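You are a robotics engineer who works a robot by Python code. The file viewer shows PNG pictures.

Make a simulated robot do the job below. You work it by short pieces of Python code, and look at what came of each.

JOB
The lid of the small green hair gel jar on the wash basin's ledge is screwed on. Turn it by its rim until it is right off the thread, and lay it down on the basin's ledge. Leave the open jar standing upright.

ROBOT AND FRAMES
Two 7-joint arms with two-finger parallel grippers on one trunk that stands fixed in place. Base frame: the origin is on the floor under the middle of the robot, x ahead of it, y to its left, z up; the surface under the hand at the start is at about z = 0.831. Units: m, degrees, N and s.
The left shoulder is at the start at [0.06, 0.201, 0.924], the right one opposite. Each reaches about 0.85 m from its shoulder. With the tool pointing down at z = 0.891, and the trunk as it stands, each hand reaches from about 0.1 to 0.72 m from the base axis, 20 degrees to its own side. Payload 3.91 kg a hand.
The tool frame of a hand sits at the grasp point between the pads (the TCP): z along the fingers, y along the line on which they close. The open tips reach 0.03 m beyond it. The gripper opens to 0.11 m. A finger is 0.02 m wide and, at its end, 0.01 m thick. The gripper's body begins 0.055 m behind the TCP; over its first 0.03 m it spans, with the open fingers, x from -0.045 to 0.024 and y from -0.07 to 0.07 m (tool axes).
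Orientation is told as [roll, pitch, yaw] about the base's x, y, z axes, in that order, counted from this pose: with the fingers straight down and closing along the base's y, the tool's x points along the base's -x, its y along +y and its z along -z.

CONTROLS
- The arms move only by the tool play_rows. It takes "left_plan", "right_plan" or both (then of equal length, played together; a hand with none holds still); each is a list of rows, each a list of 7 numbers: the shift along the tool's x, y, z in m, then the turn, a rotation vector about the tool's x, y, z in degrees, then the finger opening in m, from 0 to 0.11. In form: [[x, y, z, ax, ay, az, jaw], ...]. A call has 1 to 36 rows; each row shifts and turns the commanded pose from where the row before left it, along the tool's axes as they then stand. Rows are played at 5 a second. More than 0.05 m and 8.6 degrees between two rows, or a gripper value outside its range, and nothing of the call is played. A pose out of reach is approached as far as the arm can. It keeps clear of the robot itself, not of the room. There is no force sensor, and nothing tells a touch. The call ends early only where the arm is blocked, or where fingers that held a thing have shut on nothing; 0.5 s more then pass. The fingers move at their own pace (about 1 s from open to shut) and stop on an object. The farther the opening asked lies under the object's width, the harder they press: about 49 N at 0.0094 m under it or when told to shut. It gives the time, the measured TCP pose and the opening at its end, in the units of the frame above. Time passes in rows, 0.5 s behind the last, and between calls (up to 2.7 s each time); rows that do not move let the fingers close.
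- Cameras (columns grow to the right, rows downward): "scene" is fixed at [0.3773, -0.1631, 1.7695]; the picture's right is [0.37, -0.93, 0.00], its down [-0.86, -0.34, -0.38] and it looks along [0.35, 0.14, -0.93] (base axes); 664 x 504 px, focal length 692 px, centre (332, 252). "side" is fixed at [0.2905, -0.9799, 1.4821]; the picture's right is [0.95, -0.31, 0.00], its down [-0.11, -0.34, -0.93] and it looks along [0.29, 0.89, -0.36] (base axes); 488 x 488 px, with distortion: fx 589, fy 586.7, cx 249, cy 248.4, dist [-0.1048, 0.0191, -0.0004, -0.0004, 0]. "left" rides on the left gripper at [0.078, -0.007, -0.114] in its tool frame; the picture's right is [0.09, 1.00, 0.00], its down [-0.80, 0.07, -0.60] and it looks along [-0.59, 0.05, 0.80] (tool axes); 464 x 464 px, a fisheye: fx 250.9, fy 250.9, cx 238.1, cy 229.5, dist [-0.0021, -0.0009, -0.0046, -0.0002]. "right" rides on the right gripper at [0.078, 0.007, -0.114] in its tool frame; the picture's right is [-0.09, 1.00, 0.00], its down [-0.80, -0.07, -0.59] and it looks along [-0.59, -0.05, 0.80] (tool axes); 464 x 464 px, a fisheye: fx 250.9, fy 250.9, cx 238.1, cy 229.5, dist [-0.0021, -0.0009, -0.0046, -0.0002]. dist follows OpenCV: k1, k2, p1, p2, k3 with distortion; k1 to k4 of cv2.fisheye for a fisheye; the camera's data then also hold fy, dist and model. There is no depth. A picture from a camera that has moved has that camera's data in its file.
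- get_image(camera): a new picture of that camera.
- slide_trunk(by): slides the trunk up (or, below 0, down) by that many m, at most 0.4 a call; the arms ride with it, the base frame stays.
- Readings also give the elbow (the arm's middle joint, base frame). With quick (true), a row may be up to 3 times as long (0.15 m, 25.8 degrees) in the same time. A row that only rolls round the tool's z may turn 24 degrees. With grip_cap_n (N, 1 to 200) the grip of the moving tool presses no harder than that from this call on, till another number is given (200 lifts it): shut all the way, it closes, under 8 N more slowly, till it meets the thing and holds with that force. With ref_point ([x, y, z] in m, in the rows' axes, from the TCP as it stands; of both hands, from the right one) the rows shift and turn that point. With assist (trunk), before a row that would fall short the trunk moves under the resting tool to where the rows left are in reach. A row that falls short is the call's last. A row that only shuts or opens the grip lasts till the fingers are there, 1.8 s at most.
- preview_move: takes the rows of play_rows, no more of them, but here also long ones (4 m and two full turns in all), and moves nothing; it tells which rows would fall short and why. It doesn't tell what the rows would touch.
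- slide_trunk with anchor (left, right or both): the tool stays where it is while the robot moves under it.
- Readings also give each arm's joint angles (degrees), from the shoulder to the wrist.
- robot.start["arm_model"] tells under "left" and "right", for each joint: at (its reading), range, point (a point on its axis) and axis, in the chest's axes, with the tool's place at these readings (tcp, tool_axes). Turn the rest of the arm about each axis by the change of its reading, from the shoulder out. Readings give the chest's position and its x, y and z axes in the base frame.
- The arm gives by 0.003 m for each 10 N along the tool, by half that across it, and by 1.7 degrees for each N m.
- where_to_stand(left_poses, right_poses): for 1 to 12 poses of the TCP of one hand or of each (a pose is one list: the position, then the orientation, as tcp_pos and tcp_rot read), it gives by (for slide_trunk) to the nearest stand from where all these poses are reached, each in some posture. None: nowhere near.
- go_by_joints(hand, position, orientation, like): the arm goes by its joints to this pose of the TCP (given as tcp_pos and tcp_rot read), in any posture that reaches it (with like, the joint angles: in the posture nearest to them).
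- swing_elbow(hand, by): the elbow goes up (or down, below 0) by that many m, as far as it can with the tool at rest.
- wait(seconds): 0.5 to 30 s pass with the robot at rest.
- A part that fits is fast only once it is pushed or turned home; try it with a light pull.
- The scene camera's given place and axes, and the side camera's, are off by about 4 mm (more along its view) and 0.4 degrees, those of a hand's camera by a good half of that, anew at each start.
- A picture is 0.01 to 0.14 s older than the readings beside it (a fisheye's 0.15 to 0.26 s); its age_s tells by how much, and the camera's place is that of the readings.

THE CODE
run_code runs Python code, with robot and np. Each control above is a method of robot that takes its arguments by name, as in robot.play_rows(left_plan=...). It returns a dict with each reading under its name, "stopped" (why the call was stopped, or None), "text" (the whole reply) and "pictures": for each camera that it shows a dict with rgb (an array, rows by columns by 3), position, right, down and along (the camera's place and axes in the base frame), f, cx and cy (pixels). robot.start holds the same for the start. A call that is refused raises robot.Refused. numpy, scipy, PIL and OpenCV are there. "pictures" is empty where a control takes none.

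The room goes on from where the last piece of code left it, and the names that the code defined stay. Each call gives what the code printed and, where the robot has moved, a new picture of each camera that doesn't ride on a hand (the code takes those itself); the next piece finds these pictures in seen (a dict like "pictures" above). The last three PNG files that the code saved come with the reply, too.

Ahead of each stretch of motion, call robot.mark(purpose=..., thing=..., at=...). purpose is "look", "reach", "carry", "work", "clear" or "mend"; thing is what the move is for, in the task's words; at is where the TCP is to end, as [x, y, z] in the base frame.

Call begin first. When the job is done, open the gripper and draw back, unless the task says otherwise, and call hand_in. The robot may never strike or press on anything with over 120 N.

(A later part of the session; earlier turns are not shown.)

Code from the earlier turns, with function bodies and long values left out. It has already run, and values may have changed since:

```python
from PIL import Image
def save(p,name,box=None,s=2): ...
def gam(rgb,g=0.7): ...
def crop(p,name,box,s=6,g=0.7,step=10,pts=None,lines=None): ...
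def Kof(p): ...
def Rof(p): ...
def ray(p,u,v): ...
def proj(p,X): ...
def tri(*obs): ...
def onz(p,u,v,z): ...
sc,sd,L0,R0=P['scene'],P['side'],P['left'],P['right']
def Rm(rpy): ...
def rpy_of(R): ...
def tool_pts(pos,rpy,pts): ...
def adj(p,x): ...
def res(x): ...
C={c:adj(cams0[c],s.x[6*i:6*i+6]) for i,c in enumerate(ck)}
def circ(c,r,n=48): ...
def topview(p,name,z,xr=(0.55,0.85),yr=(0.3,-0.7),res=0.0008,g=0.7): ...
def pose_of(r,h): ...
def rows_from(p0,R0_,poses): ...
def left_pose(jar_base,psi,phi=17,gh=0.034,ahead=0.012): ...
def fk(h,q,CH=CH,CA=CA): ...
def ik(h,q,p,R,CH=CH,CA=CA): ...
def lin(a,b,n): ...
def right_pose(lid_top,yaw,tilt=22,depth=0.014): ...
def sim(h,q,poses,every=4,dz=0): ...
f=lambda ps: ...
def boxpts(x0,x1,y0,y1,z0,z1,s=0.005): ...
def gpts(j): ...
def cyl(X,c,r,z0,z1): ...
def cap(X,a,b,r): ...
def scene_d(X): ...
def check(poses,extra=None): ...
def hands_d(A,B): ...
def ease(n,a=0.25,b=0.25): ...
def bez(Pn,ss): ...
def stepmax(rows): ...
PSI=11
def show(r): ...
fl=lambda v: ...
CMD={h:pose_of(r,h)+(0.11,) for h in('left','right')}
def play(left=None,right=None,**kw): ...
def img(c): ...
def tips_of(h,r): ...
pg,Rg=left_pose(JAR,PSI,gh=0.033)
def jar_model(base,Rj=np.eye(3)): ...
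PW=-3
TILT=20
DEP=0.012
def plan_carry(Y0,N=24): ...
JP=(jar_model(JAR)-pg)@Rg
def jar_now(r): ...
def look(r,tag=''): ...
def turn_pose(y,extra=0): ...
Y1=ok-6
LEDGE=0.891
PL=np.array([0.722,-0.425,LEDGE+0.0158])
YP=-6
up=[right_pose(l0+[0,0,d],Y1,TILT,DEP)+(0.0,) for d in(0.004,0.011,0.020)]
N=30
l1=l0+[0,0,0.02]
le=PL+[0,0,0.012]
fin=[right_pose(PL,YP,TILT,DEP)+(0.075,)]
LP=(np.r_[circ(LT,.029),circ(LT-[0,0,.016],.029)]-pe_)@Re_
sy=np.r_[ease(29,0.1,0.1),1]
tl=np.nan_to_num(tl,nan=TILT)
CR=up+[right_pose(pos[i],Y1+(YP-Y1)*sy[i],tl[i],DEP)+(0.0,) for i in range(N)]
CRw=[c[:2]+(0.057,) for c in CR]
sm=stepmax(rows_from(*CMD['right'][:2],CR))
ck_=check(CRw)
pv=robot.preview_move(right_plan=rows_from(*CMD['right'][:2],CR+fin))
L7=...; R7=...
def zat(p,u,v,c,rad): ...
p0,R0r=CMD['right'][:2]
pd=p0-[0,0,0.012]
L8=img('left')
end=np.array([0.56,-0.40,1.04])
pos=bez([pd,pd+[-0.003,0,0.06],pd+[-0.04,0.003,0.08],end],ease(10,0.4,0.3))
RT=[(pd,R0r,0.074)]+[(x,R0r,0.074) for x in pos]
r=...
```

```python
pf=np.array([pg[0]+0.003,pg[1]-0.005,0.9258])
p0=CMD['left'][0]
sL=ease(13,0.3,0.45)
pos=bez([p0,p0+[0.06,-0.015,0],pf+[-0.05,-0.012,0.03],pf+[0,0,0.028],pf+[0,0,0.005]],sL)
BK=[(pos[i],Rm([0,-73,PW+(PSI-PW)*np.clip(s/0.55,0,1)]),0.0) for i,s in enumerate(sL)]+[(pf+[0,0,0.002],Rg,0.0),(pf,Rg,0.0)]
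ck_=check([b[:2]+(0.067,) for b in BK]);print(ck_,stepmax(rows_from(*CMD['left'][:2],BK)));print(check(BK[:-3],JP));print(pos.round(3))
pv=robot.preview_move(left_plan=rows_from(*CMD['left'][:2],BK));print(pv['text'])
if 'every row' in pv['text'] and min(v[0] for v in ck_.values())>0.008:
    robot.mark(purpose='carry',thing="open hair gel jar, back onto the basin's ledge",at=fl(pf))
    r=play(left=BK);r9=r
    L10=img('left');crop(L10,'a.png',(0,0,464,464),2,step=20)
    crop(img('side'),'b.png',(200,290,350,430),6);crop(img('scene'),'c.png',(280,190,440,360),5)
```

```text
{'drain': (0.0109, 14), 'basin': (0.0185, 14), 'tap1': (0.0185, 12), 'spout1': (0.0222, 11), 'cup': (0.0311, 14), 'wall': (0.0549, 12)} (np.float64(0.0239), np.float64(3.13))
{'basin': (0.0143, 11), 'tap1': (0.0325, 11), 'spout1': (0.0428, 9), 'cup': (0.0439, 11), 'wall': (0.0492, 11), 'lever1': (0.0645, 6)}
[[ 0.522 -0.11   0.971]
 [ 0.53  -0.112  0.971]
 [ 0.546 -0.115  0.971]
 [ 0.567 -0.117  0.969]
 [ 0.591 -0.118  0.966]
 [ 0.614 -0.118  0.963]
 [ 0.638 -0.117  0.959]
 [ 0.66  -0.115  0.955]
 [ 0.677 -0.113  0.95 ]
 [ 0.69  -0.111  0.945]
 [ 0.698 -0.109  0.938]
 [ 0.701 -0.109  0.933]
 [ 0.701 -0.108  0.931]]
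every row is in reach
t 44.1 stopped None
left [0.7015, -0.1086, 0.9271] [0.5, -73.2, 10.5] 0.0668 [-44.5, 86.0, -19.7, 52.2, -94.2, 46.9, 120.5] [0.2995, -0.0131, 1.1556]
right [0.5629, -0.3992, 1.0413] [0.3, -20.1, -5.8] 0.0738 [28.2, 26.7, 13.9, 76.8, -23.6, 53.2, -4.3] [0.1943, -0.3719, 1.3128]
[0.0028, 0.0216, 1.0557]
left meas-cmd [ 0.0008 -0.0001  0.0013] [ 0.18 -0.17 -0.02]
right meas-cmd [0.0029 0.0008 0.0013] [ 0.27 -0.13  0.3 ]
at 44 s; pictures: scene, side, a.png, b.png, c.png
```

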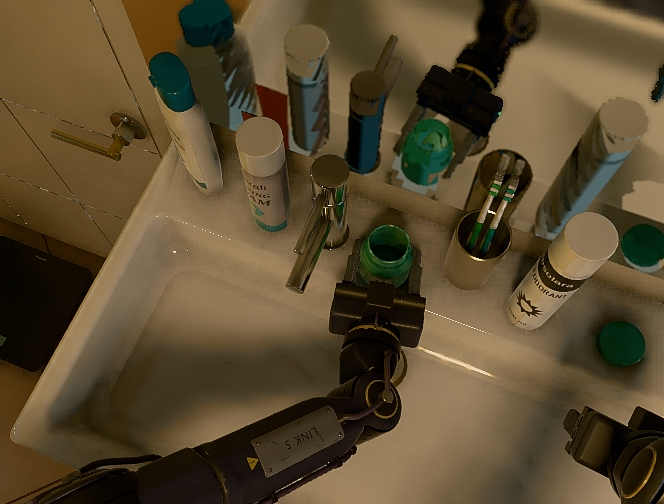

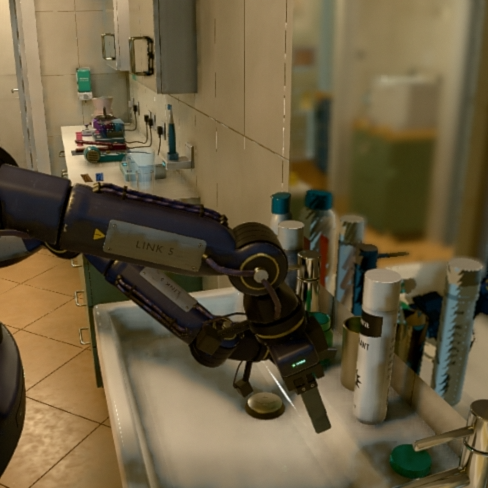

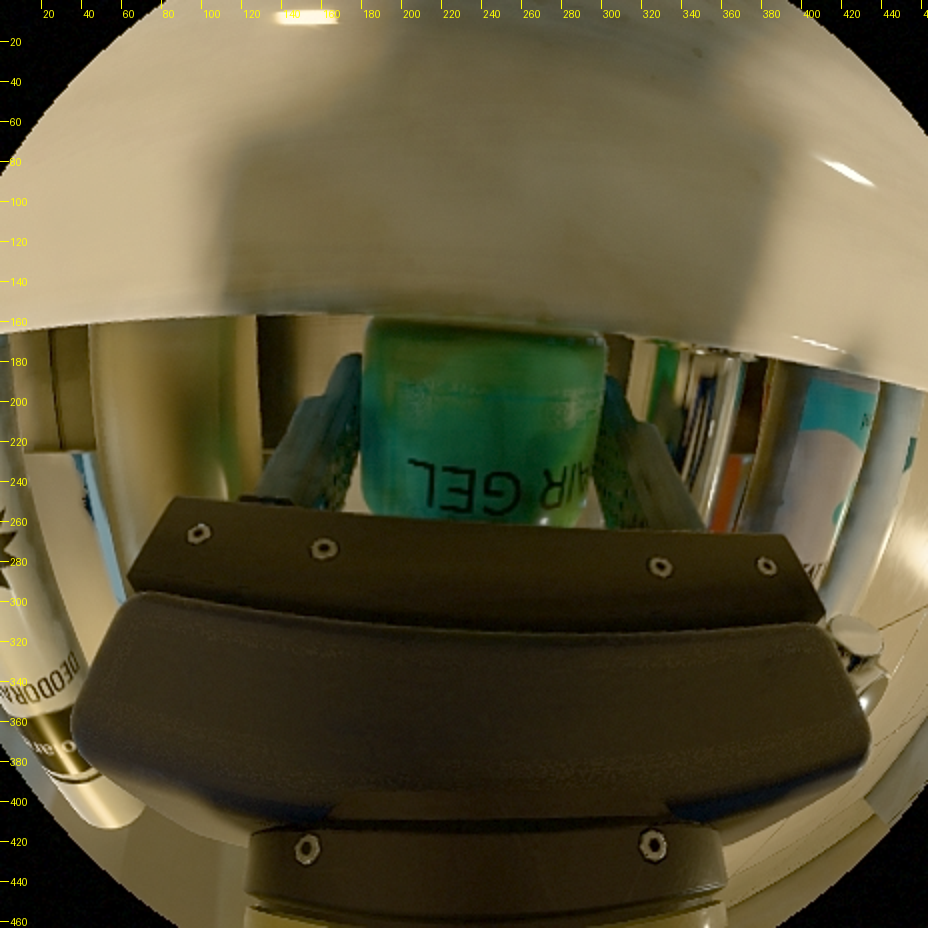

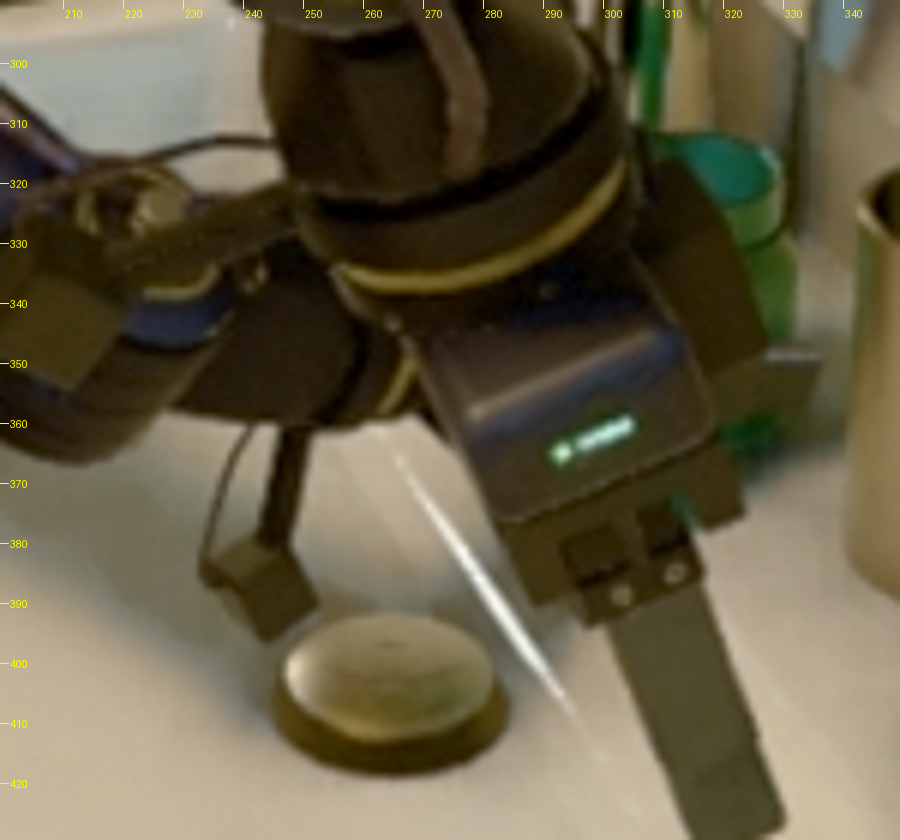

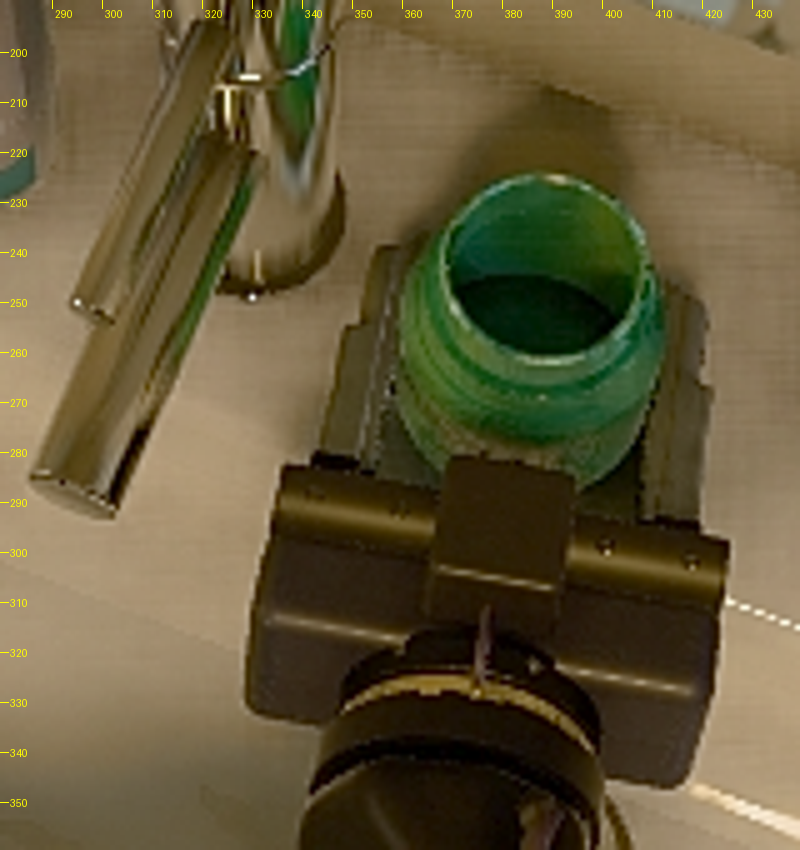

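```python
pf2=pf-[0,0,0.0005]
end=pf2-0.16*Rg[:,2]+[0,0,0.015]
pos=bez([pf2,pf2-0.09*Rg[:,2],end],ease(9,0.4,0.3))
RT=[(pf2,Rg,0.0),(pf2,Rg,0.084)]+[(x,Rg,0.084) for x in pos]
ck_=check(RT);print(ck_)
pv=robot.preview_move(left_plan=rows_from(*CMD['left'][:2],RT));print(pv['text'])
if 'every row' in pv['text'] and min(v[0] for v in ck_.values())>0.007:
    robot.mark(purpose='clear',thing='open hair gel jar',at=fl(end))
    r=play(left=RT)
    F={c:img(c) for c in('scene','side','left')}
    Image.fromarray(np.hstack([gam(sc['rgb']),gam(F['scene']['rgb'])])).save('a.png')
    save(np.ascontiguousarray(gam(F['left']['rgb'])[::-1,::-1]),'b.png',None,2)
    print('lid',onz(C['sc'],622,342,0.907))
```

```text
{'drain': (0.0104, 1), 'tap1': (0.011, 1), 'basin': (0.018, 1), 'cup': (0.0232, 1), 'spout1': (0.0235, 1), 'wall': (0.0533, 1)}
every row is in reach
t 47.1 stopped None
left [0.5492, -0.1382, 0.9872] [0.3, -73.0, 10.8] 0.0836 [-62.6, 70.8, -17.4, 80.4, -91.2, 57.4, 130.0] [0.2084, -0.0272, 1.2544]
right [0.563, -0.3992, 1.0412] [0.3, -20.1, -5.8] 0.0738 [28.1, 26.8, 13.9, 76.6, -23.7, 53.2, -4.3] [0.1922, -0.3719, 1.3123]
[0.0023, 0.0215, 1.0556]
left meas-cmd [-0.0013 -0.0005  0.0001] [0.09 0.02 0.09]
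right meas-cmd [0.003  0.0008 0.0012] [ 0.27 -0.13  0.3 ]
lid [ 0.7207 -0.425   0.907 ]
at 47 s; pictures: scene, side, a.png, b.png
```

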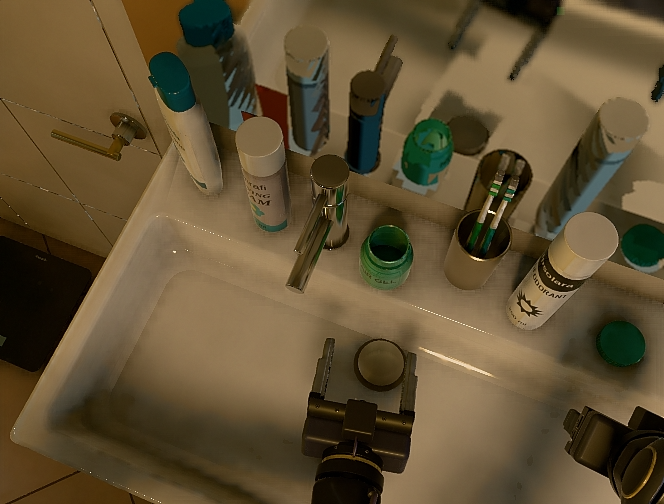

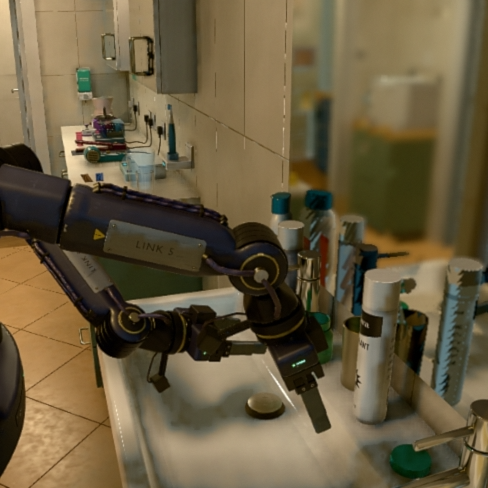

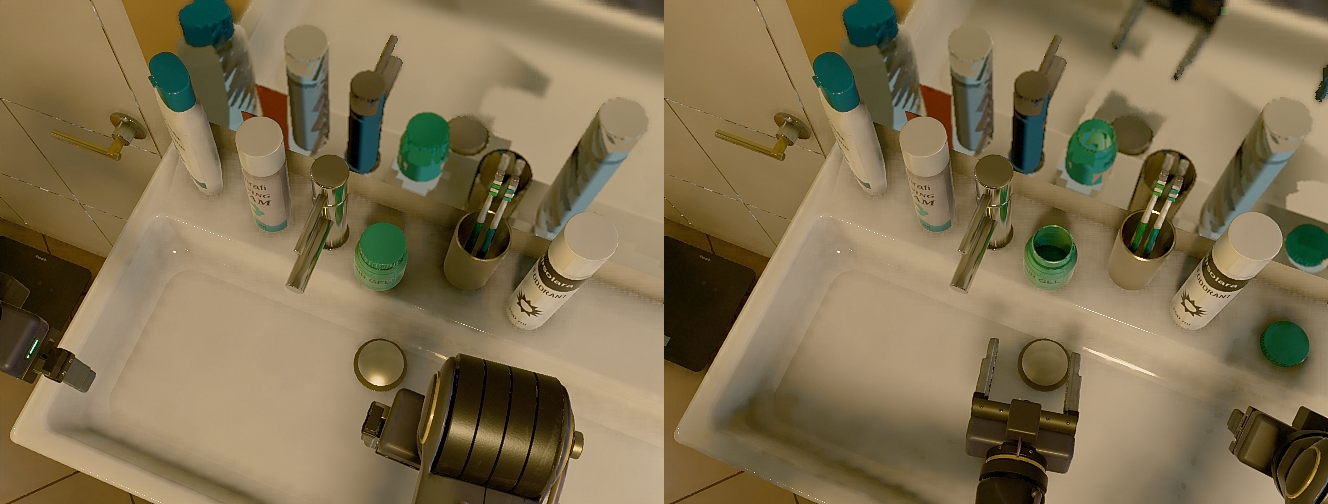

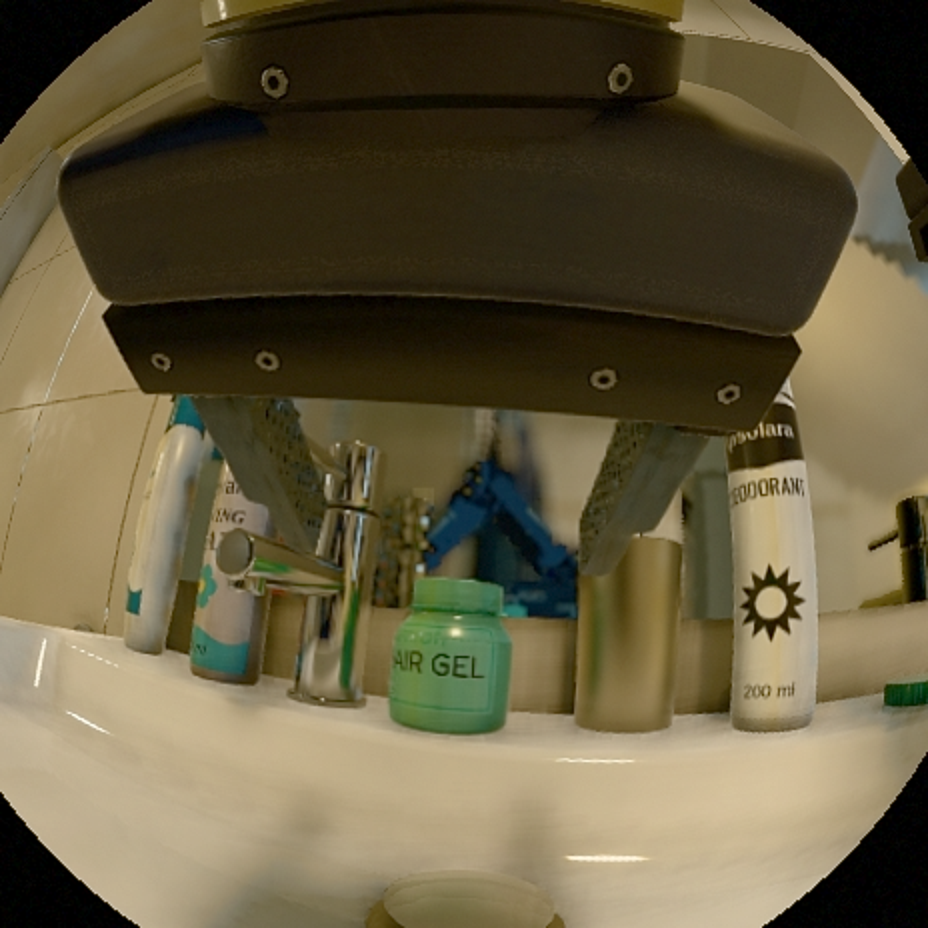

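Request:
hand_in()

```text
Handed in.
```

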